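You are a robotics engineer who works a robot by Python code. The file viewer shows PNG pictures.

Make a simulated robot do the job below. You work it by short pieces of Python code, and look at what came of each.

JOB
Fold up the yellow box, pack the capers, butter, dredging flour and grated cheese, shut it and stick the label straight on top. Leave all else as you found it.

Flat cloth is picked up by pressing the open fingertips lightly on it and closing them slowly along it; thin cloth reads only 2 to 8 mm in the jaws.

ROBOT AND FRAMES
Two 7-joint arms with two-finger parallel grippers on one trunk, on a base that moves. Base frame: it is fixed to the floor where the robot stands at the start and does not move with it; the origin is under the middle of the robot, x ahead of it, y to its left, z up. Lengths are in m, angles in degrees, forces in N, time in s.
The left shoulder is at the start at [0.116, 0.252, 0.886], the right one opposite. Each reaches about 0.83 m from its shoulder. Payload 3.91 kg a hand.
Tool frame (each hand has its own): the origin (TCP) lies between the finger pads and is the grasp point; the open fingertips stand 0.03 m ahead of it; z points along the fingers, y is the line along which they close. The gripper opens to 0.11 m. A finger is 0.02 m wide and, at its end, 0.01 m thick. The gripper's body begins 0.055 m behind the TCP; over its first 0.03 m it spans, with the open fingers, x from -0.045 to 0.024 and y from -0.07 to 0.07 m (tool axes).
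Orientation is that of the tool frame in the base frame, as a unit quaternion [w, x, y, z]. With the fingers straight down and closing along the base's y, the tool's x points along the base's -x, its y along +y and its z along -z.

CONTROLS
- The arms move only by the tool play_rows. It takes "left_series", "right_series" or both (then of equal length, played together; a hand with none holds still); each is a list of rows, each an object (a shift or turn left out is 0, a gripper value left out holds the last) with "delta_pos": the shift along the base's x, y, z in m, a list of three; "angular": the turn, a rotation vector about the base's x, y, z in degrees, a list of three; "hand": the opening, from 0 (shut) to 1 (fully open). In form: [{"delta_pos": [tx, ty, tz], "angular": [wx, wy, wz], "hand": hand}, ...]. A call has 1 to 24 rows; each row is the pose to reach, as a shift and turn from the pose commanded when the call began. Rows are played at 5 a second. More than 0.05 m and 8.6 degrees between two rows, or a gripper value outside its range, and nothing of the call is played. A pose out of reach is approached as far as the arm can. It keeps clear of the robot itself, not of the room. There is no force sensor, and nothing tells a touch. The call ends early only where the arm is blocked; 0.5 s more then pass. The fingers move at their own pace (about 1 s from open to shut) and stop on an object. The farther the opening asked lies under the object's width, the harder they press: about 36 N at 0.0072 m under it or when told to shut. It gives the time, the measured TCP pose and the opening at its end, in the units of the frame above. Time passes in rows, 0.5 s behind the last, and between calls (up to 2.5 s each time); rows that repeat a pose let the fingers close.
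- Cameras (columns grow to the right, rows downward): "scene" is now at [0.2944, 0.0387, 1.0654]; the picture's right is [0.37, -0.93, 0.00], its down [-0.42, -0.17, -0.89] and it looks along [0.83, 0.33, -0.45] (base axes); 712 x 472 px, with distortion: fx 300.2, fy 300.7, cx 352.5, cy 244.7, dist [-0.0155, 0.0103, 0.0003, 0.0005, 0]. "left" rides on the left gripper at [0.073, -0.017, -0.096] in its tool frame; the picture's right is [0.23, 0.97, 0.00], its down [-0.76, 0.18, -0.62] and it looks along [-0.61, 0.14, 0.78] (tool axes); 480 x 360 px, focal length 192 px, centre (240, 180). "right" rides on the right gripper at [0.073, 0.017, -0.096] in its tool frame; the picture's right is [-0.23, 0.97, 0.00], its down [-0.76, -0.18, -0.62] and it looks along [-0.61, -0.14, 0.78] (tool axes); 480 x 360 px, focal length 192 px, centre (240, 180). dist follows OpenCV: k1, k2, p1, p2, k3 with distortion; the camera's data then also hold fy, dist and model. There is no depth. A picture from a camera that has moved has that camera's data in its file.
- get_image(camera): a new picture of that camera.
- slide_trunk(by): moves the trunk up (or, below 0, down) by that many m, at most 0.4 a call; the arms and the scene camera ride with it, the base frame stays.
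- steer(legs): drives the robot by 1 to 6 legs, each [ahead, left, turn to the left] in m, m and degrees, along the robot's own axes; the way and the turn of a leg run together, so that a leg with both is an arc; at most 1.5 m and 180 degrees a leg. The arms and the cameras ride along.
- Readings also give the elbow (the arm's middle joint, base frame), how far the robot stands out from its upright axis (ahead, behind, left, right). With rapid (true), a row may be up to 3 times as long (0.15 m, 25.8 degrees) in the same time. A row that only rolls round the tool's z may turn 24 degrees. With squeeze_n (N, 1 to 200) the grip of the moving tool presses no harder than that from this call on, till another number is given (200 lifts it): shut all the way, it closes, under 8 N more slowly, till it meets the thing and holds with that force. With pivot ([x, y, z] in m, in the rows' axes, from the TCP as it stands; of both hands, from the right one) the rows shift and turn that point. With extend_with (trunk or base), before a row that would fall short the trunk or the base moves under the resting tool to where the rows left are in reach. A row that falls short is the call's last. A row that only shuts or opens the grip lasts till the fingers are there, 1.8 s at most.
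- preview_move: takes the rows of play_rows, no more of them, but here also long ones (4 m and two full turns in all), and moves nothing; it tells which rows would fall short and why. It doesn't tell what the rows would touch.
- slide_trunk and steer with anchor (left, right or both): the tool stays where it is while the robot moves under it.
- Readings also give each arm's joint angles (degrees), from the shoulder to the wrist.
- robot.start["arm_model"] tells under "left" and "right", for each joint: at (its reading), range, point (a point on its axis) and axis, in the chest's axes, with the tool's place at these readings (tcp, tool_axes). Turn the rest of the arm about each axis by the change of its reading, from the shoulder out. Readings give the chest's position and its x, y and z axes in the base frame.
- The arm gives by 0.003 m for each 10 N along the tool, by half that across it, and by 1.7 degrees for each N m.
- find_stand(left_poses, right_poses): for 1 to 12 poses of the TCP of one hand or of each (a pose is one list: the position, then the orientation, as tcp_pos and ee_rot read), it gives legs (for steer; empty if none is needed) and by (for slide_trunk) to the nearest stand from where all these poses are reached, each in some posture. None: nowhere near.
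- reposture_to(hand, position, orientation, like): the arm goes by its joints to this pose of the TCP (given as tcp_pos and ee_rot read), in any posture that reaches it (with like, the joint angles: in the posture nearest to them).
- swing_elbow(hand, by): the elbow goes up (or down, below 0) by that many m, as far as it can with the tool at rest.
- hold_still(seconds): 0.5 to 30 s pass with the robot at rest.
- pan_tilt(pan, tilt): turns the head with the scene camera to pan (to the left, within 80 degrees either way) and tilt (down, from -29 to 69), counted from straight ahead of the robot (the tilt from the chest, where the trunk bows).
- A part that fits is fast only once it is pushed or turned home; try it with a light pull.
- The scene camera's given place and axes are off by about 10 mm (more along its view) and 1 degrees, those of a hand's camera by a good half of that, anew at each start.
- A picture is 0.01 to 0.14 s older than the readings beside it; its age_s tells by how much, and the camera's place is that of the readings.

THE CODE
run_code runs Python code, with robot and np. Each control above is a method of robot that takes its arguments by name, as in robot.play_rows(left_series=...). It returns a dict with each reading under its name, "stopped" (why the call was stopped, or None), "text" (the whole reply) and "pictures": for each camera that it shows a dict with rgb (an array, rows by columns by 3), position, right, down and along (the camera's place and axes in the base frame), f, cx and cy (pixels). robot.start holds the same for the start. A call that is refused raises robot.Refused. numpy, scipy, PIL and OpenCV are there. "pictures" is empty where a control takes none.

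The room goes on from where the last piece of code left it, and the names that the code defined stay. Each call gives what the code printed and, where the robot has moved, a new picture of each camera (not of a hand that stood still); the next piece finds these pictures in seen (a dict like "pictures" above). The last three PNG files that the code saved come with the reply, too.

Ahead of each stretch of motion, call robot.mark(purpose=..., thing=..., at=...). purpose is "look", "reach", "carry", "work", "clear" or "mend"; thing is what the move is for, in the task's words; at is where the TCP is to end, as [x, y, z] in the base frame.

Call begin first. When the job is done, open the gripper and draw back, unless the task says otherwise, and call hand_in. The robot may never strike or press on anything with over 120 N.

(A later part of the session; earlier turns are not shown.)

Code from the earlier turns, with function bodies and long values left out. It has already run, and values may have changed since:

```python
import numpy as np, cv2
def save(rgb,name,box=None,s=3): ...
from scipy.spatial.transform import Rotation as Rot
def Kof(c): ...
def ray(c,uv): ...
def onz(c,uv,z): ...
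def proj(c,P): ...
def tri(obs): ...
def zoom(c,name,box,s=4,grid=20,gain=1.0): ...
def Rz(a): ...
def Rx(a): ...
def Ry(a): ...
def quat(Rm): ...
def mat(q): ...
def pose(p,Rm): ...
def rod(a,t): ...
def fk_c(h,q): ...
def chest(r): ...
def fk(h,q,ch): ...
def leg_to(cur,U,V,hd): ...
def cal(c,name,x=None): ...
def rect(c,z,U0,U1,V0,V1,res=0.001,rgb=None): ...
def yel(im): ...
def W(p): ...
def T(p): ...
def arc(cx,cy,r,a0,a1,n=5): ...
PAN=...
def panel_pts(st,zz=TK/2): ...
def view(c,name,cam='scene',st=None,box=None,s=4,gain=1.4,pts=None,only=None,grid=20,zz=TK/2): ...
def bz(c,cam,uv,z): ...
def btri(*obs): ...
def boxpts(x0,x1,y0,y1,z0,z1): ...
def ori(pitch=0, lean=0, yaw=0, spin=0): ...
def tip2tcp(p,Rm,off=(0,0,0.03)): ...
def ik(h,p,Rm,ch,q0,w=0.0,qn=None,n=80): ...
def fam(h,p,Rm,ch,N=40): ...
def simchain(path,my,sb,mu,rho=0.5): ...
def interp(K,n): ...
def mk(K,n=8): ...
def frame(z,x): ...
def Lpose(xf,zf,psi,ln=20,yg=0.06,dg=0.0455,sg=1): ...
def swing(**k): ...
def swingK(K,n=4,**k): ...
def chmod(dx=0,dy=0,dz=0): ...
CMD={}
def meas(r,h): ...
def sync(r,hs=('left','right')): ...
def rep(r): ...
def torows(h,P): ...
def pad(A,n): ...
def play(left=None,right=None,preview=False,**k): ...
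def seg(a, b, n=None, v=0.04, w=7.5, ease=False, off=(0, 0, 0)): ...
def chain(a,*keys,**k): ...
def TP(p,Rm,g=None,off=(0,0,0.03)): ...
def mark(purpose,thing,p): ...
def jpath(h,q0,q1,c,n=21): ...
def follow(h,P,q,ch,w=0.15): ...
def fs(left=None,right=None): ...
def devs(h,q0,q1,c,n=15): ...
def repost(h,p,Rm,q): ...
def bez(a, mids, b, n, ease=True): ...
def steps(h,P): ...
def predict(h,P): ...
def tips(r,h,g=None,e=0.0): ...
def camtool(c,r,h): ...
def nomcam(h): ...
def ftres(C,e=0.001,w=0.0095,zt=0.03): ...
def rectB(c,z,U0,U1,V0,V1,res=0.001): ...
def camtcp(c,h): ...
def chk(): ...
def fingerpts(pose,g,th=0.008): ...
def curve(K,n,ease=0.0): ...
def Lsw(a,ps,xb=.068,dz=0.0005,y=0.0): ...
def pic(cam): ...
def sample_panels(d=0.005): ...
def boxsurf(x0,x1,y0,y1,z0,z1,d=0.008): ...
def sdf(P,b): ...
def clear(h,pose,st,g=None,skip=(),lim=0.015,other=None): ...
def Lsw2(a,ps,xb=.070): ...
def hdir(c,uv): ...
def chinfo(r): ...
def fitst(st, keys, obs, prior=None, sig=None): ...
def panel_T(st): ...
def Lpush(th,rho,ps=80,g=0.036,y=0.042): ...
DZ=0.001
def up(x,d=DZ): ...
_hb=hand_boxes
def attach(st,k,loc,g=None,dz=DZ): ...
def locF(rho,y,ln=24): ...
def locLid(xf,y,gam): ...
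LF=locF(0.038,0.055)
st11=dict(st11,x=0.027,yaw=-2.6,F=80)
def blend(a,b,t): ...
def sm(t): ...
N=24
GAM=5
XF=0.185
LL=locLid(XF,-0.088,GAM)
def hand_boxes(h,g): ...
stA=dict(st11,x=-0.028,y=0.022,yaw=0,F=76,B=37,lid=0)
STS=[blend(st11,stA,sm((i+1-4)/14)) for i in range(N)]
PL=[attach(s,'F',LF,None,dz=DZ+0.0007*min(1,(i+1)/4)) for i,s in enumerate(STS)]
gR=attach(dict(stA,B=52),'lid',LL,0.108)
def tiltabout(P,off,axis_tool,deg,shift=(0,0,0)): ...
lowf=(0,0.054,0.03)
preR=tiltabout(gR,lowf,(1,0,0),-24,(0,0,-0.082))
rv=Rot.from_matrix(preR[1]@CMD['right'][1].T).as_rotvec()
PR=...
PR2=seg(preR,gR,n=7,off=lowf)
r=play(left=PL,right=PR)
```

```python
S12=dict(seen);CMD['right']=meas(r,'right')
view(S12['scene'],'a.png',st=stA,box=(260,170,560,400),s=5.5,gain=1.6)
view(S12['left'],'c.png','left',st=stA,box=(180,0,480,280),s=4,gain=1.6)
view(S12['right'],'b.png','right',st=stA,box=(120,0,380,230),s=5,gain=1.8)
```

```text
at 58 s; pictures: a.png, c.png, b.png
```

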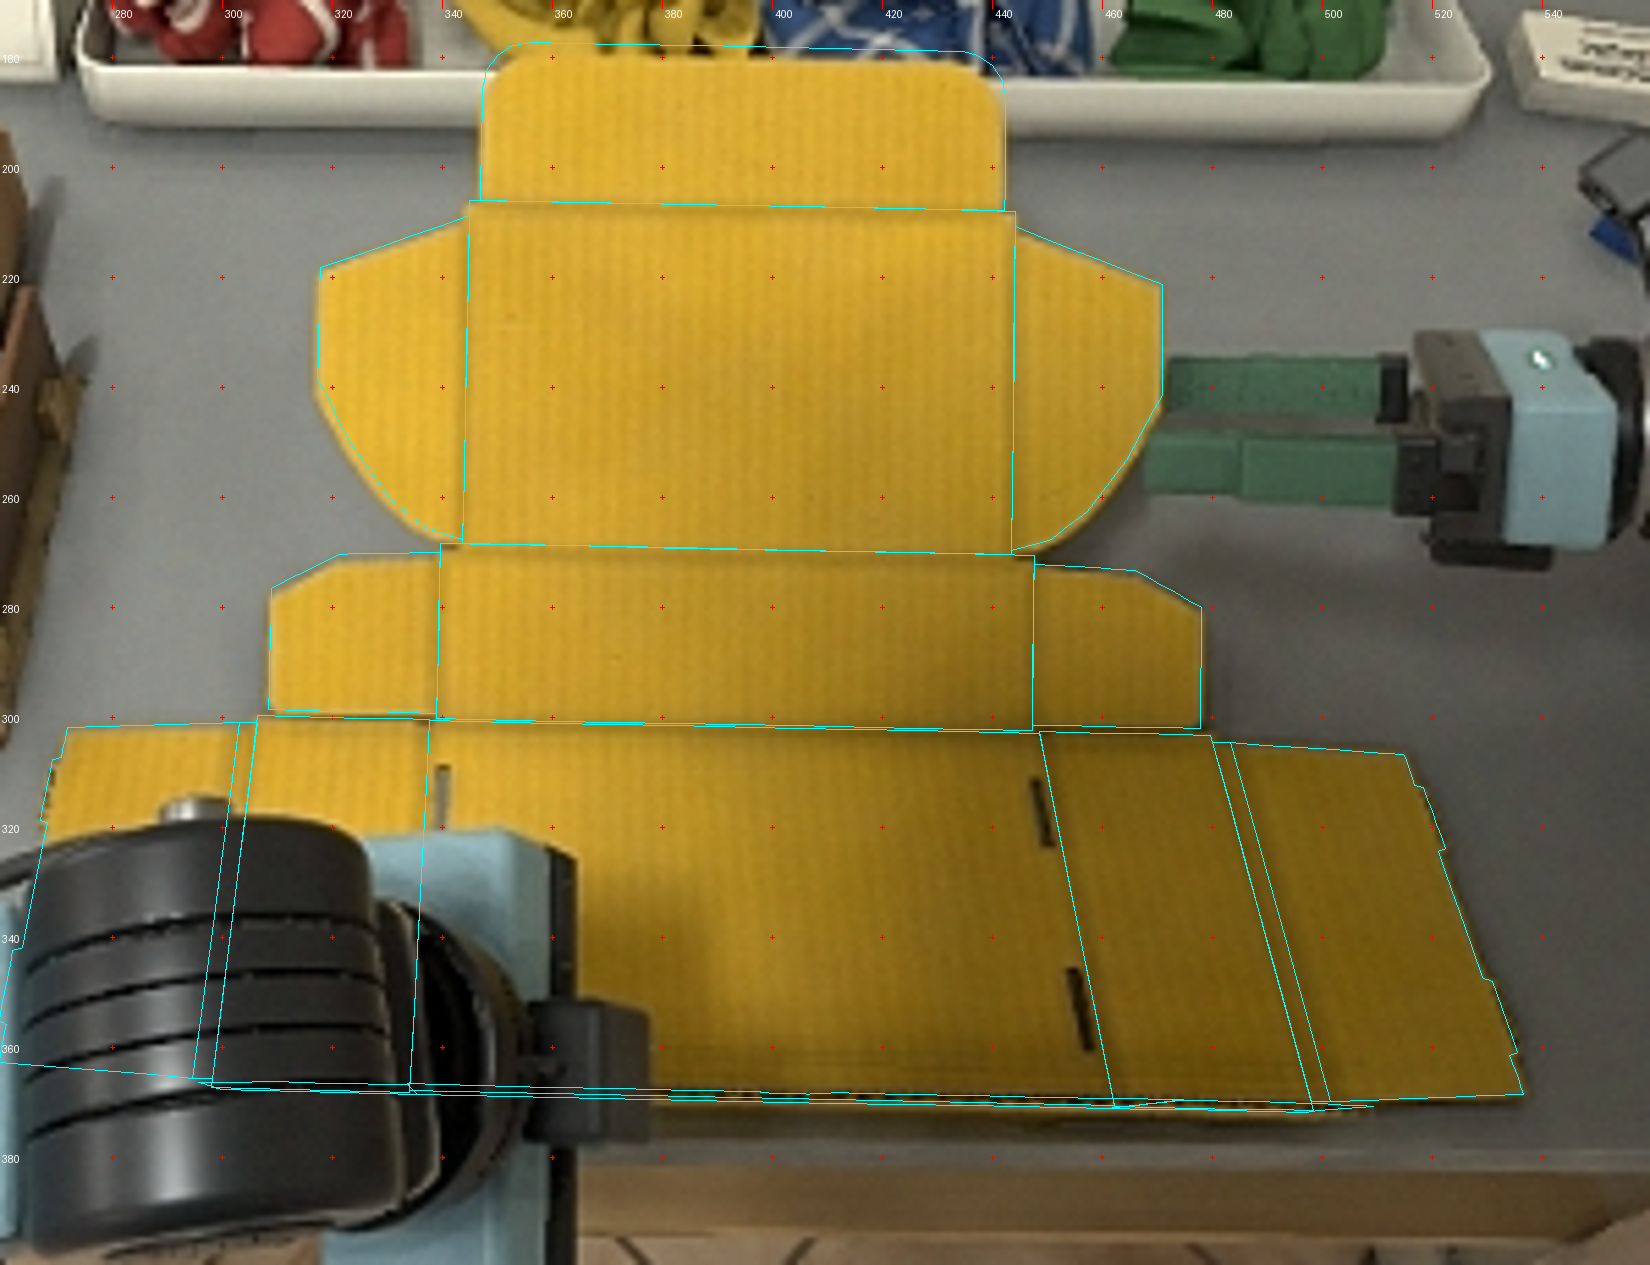

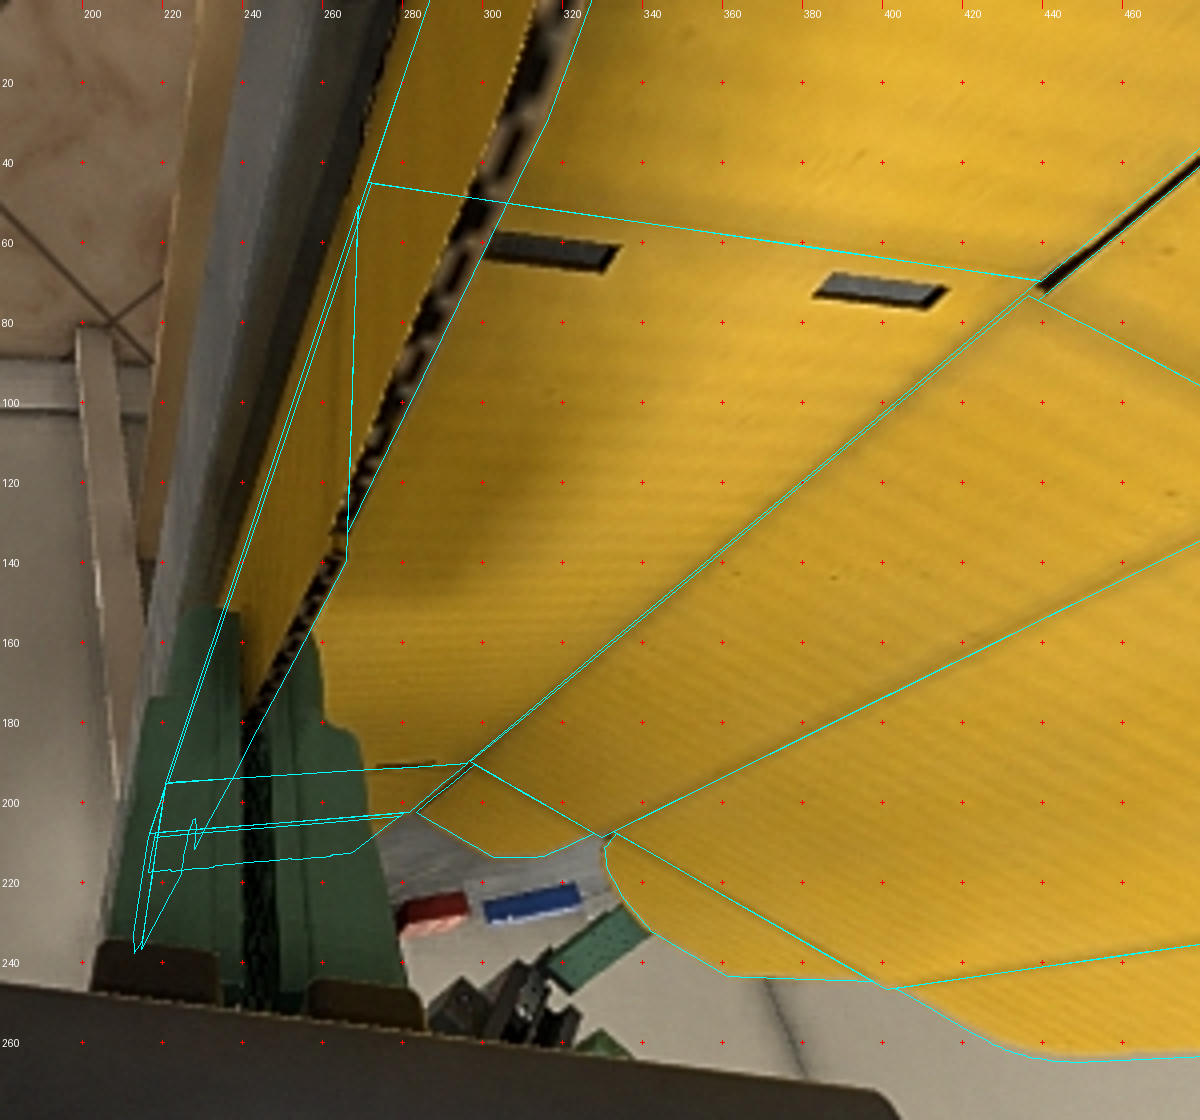

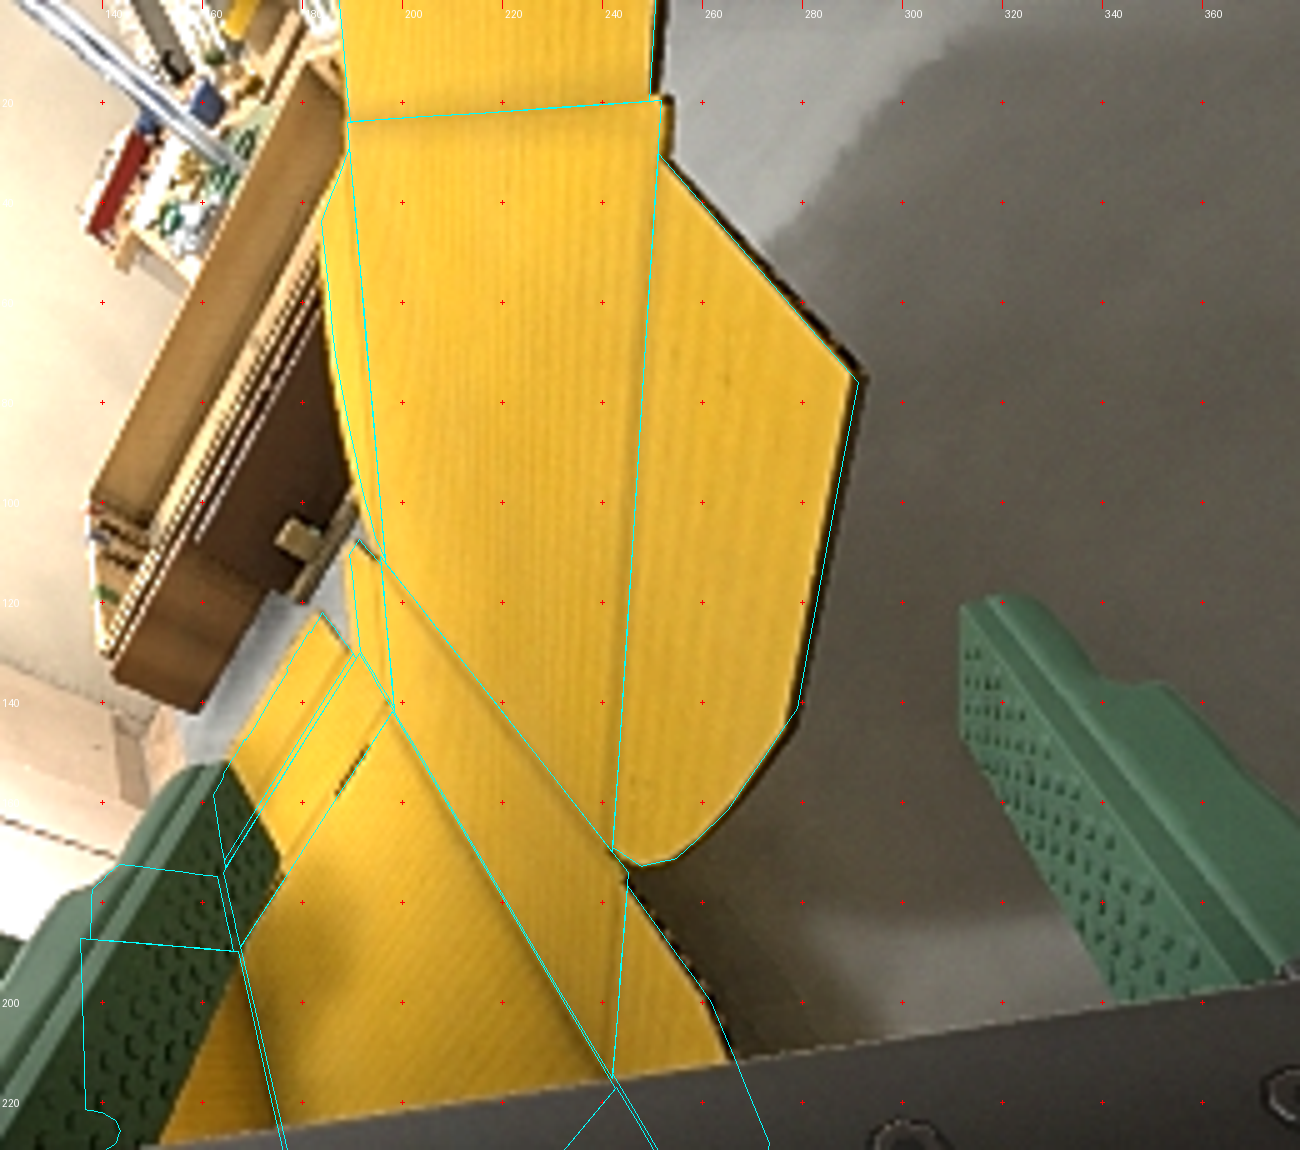

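```python
PR=[tiltabout(gR,lowf,(1,0,0),-d,(0,0,-s)) for d,s in [(23.5,.076),(22,.064),(19,.048),(14.5,.032),(9,.017),(4,.006),(0.5,0.001)]]
PR=[x[:2]+(g,) for x,g in zip(PR,[.108,.108,.108,.108,.108,.104,.092])]+[gR[:2]+(g,) for g in (.07,.045,.02,0.0)]
for x in PR[:7]: print(clear('right',x,stA,lim=.03))
print(steps('right',PR))
mark('reach','yellow box lid',gR[0]);r=play(right=PR,squeeze_n=25)
```

```text
dR:f+tip:15 disp:w2:21
dR:f+tip:11 disp:w2:20
dR:f+:6 disp:w2:15
lid:f+tip:22 dR:f+:5 disp:w2:9
lid:f+tip:16 dR:f+:6 disp:w2:18
lid:f+tip:14 dR:f+car:7 disp:w2:26
lid:f+tip:9 dR:f+car:5
(np.float64(0.013), np.float64(5.5))
t 62.6 stopped None
  left tcp [-0.1127  0.0877  0.0695] tip [-0.1061  0.0755  0.0429] err mm [-0.  -1.5  1.9] deg [-0.1 -0.   0.1] gap 0.0024 
     q [57.2, 22.9, -72.1, 123.8, 35.7, -82.8, -10.3] elbow [-0.21  0.46  0.16]
  right tcp [ 0.1139 -0.0989  0.0999] tip [ 0.1122 -0.0691  0.0977] err mm [-0.7 -3.   2.3] deg [-0.3 -0.1  0.1] gap 0.0027 
     q [74.5, 36.8, -76.9, 48.0, -15.2, 79.3, -75.9] elbow [-0.15 -0.32  0.25]
at 63 s; pictures: scene, right
```

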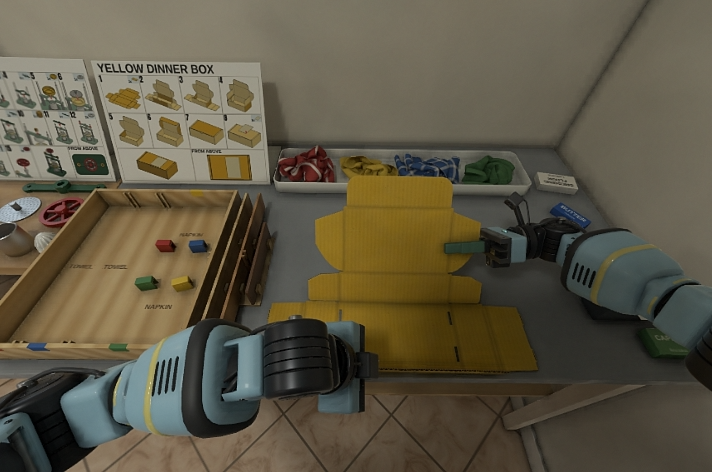

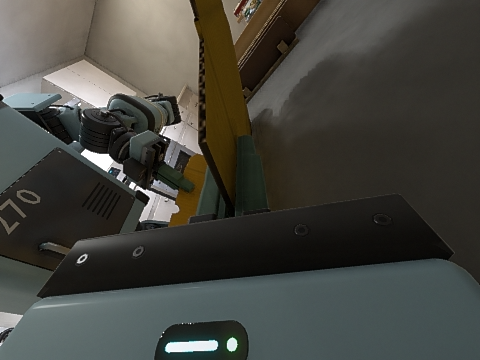

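```python
S13=dict(seen);S13['left']=pic('left');CMD['right']=meas(r,'right')
stB=dict(stA,B=52)
view(S13['scene'],'a.png',st=stB,box=(260,170,560,400),s=5.5,gain=1.6)
view(S13['left'],'c.png','left',st=stB,box=(180,0,480,280),s=4,gain=1.6)
view(S13['right'],'b.png','right',st=stB,box=(120,0,380,230),s=5,gain=1.8)
```

```text
at 63 s; pictures: a.png, c.png, b.png
```

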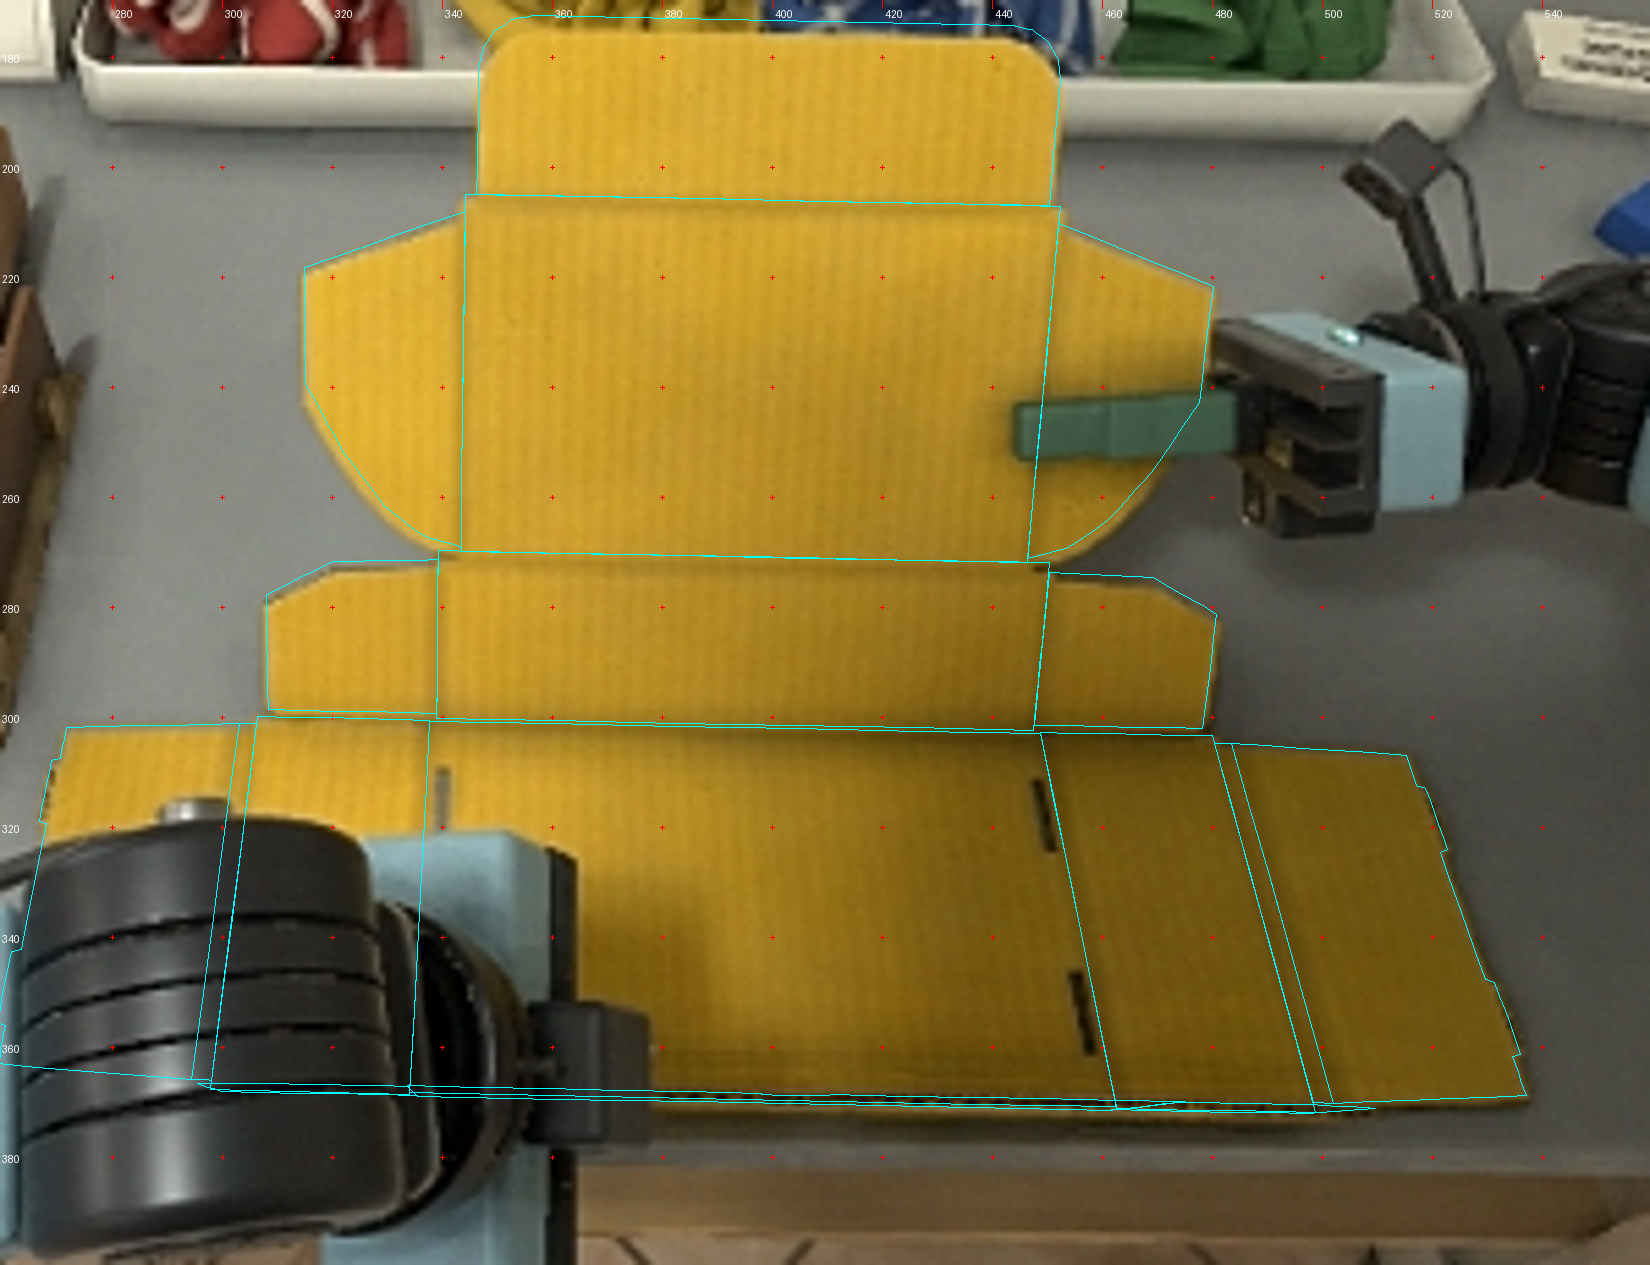

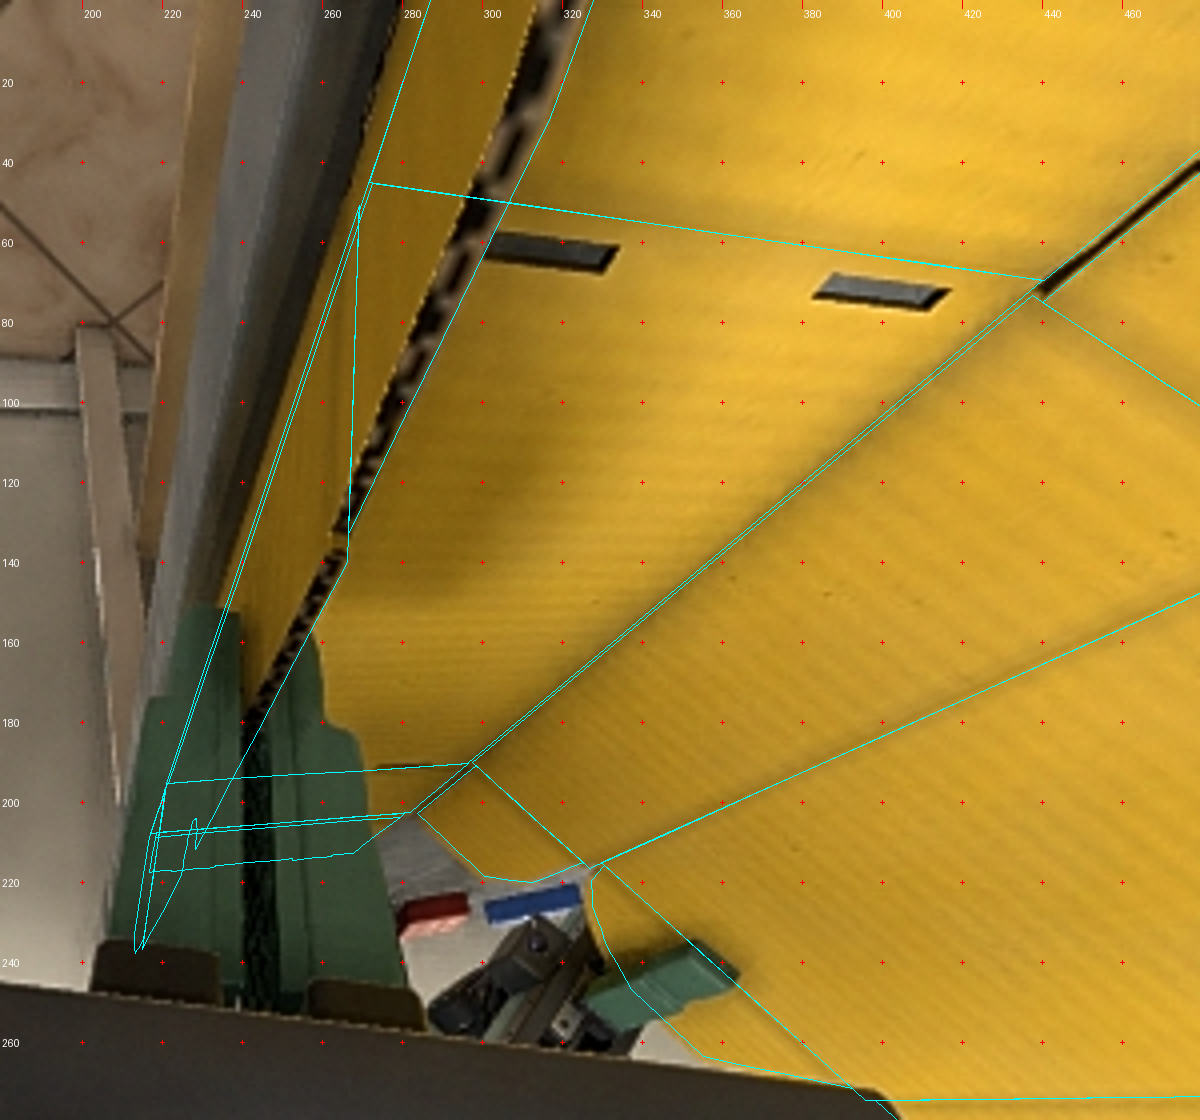

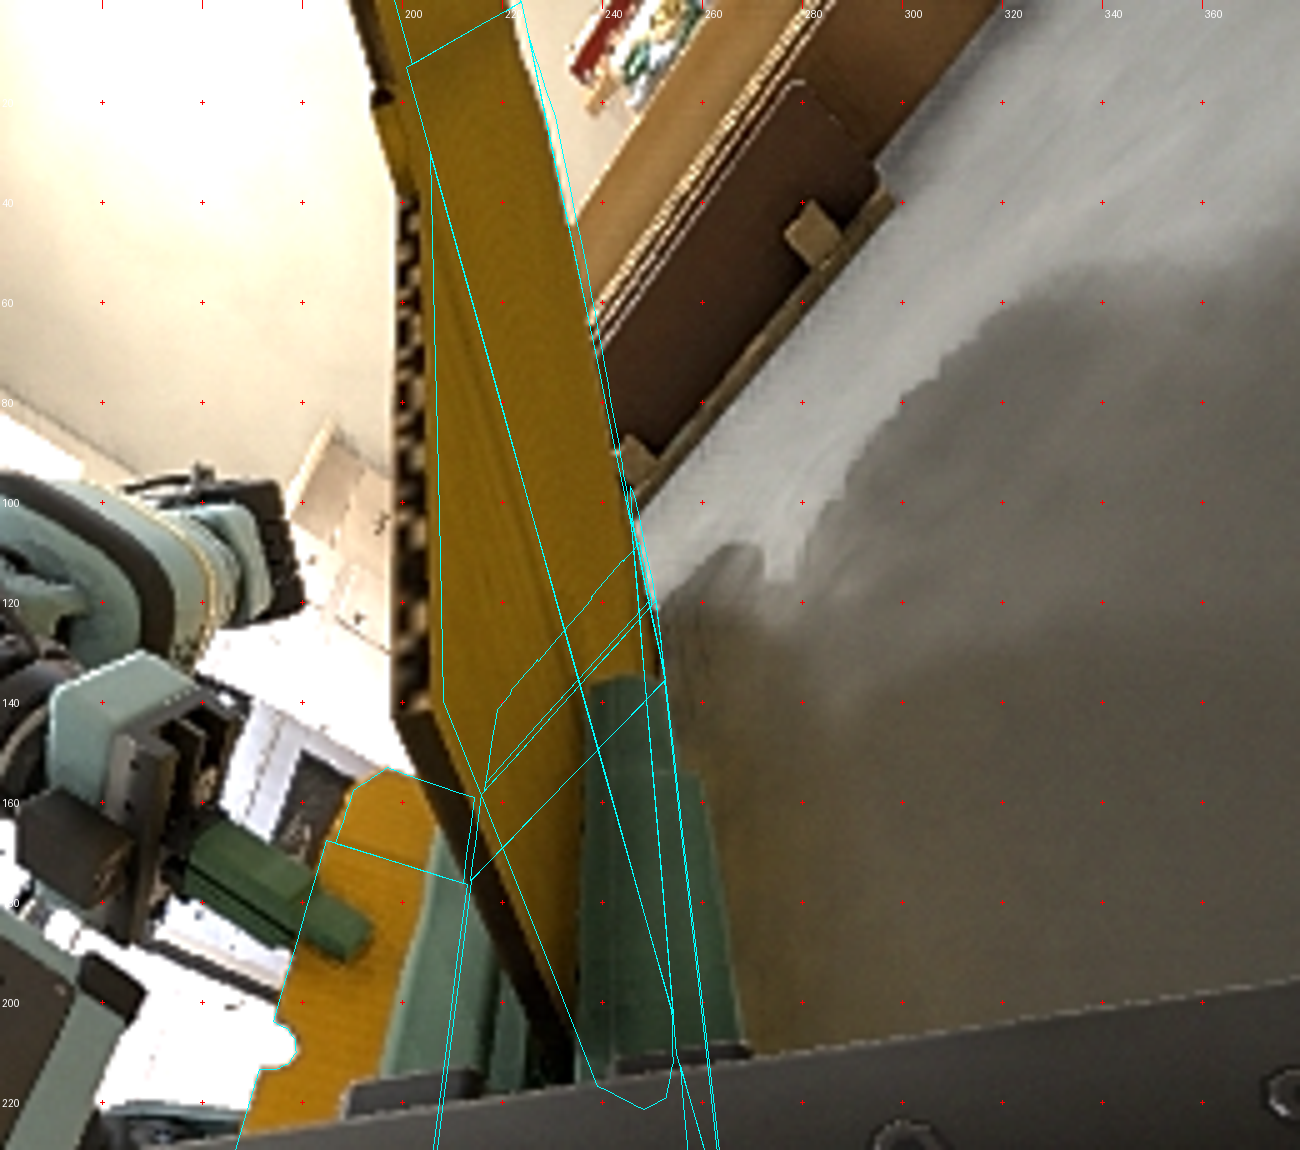

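```python
PAN['tuck']=('lid',(.264,0),(0,-1,0),[(.264,-.1)]+arc(.304,-.082,.018,-90,0)+arc(.304,.082,.018,0,90)+[(.264,.1)]);SP=sample_panels()
def local(st,k,pose):
    Rp,tp=panel_T(st)[k];return (Rp.T@(pose[0]-[0,0,DZ]-tp),Rp.T@pose[1])
stB=dict(stA,B=53.3,lid=-1.3,x=-0.0285)
LLg=local(stB,'lid',CMD['right']);print(LLg[0]+LLg[1]@[0,0,.03],LLg[1].round(3))
BK=curve([(53.3,-1.3),(80,-8),(110,-21),(141,-36)],14,ease=0.6)
PR=[attach(dict(stB,B=b,lid=l_),'lid',LLg,None,dz=DZ-0.0007*sm((b-53)/30)) for b,l_ in BK]
print(clear('right',PR[-1],dict(stB,B=141,lid=-36),g=.003,skip=('lid','dR'),other=CMD['left']+(0.003,)),'|',clear('left',CMD['left'],dict(stB,B=141,lid=-36),g=.003,skip=('F',),lim=.03))
print(steps('right',PR));x=play(right=PR,preview=True)
if 'every row' in x['text']:
    mark('work','yellow box: crease the back wall',PR[-1][0]);r=play(right=PR)
```

```text
[ 0.1866 -0.0911  0.0014] [[ 0.996  0.001 -0.092]
 [ 0.092 -0.002  0.996]
 [ 0.001 -1.    -0.002]]
 | 
(np.float64(0.014), np.float64(5.0))
every row is in reach
t 65.8 stopped None
  left tcp [-0.1146  0.0884  0.0697] tip [-0.108   0.0762  0.0431] err mm [-1.9 -0.8  2.1] deg [-0.   0.  -0.1] gap 0.0024 
     q [57.0, 23.1, -72.1, 123.6, 36.0, -82.5, -10.6] elbow [-0.21  0.46  0.16]
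  right tcp [-0.0255 -0.0986  0.1042] tip [-0.0248 -0.0687  0.1015] err mm [-0.1  0.3  5.3] deg [-0.  -0.8  0.2] gap 0.0027 
     q [50.9, 59.9, -62.7, 93.8, -19.4, 54.9, -129.8] elbow [-0.28 -0.43  0.25]
at 66 s; pictures: scene, right
```

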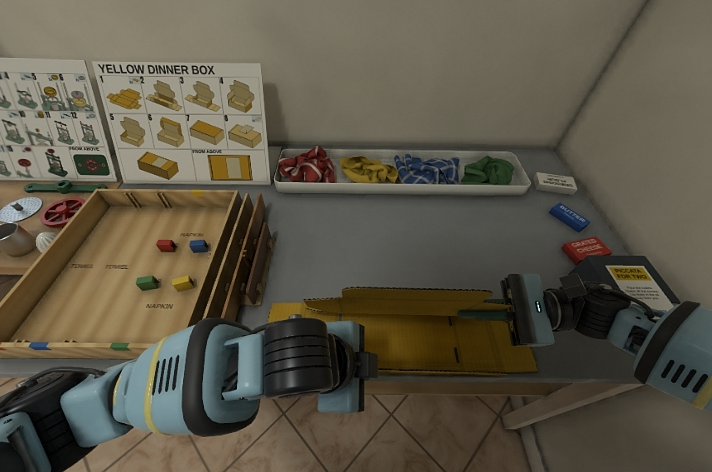

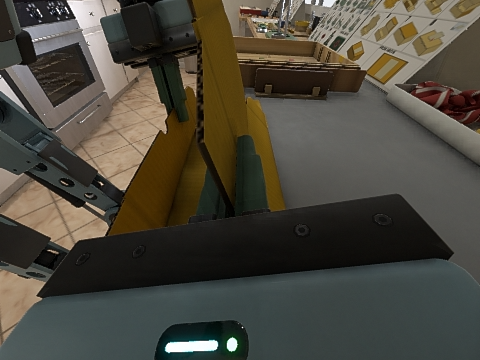

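```python
S14=dict(seen);S14['left']=pic('left')
view(S14['left'],'c.png','left',st=dict(stB,B=137,lid=-32,x=-0.0305),box=(180,0,480,280),s=4,gain=1.8)
robot.hold_still(seconds=2)
BK=curve([(141,-36),(120,-26),(100,-14),(80,-2)],10,ease=0.6)
PR=[attach(dict(stB,B=b,lid=l_),'lid',LLg,None,dz=DZ) for b,l_ in BK]
PR+=[PR[-1][:2]+(0.04,)]
mark('work','yellow box: stand the back wall up',PR[-1][0]);r=play(right=PR)
```

```text
t 70.5 stopped None
  left tcp [-0.1129  0.0883  0.0691] tip [-0.1061  0.0761  0.0425] err mm [-0.2 -0.9  1.5] deg [-0.  -0.2  0.1] gap 0.0024 
     q [57.2, 22.9, -72.1, 123.8, 35.7, -82.8, -10.3] elbow [-0.21  0.46  0.16]
  right tcp [ 0.063  -0.0987  0.1237] tip [ 0.0624 -0.0689  0.1209] err mm [-0.4  0.2  0.5] deg [-0.2 -0.   0. ] gap 0.04 
     q [67.6, 49.7, -70.3, 74.0, -18.8, 65.7, -97.1] elbow [-0.2  -0.38  0.26]
at 71 s; pictures: scene, right, c.png
```

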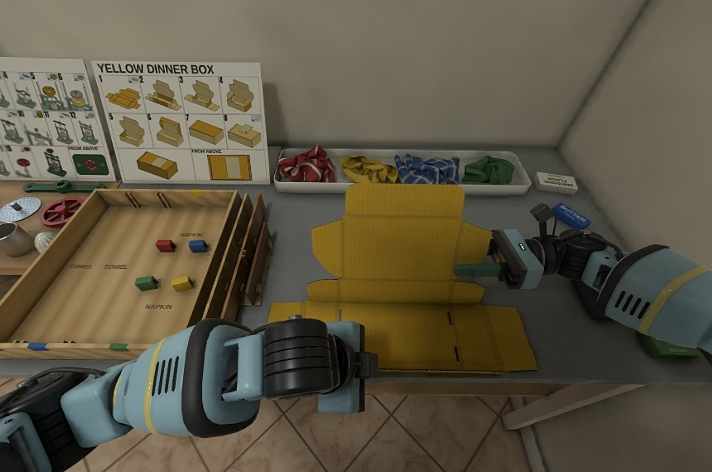

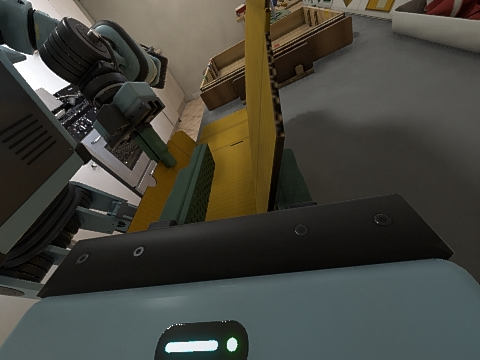

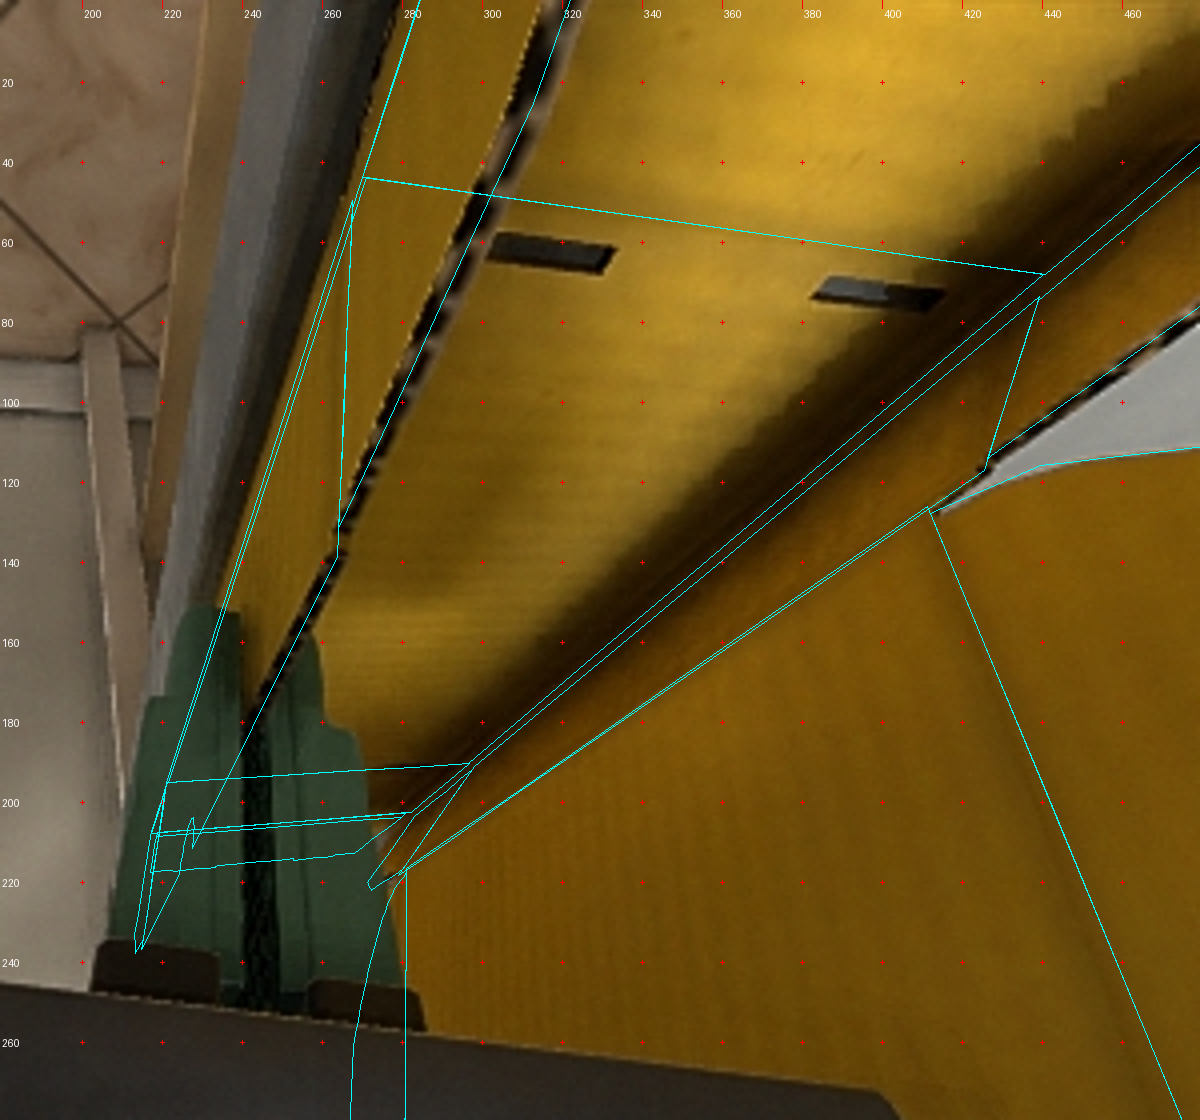

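```python
S15=dict(seen);S15['left']=pic('left')
st=dict(stB,B=74,lid=-8)
view(S15['scene'],'a.png',st=st,box=(260,170,560,400),s=5.5,gain=1.6)
view(S15['left'],'c.png','left',st=st,box=(180,0,480,280),s=4,gain=1.6)
view(S15['right'],'b.png','right',st=st,box=(120,0,380,230),s=5,gain=1.8)
```

```text
at 71 s; pictures: a.png, c.png, b.png
```

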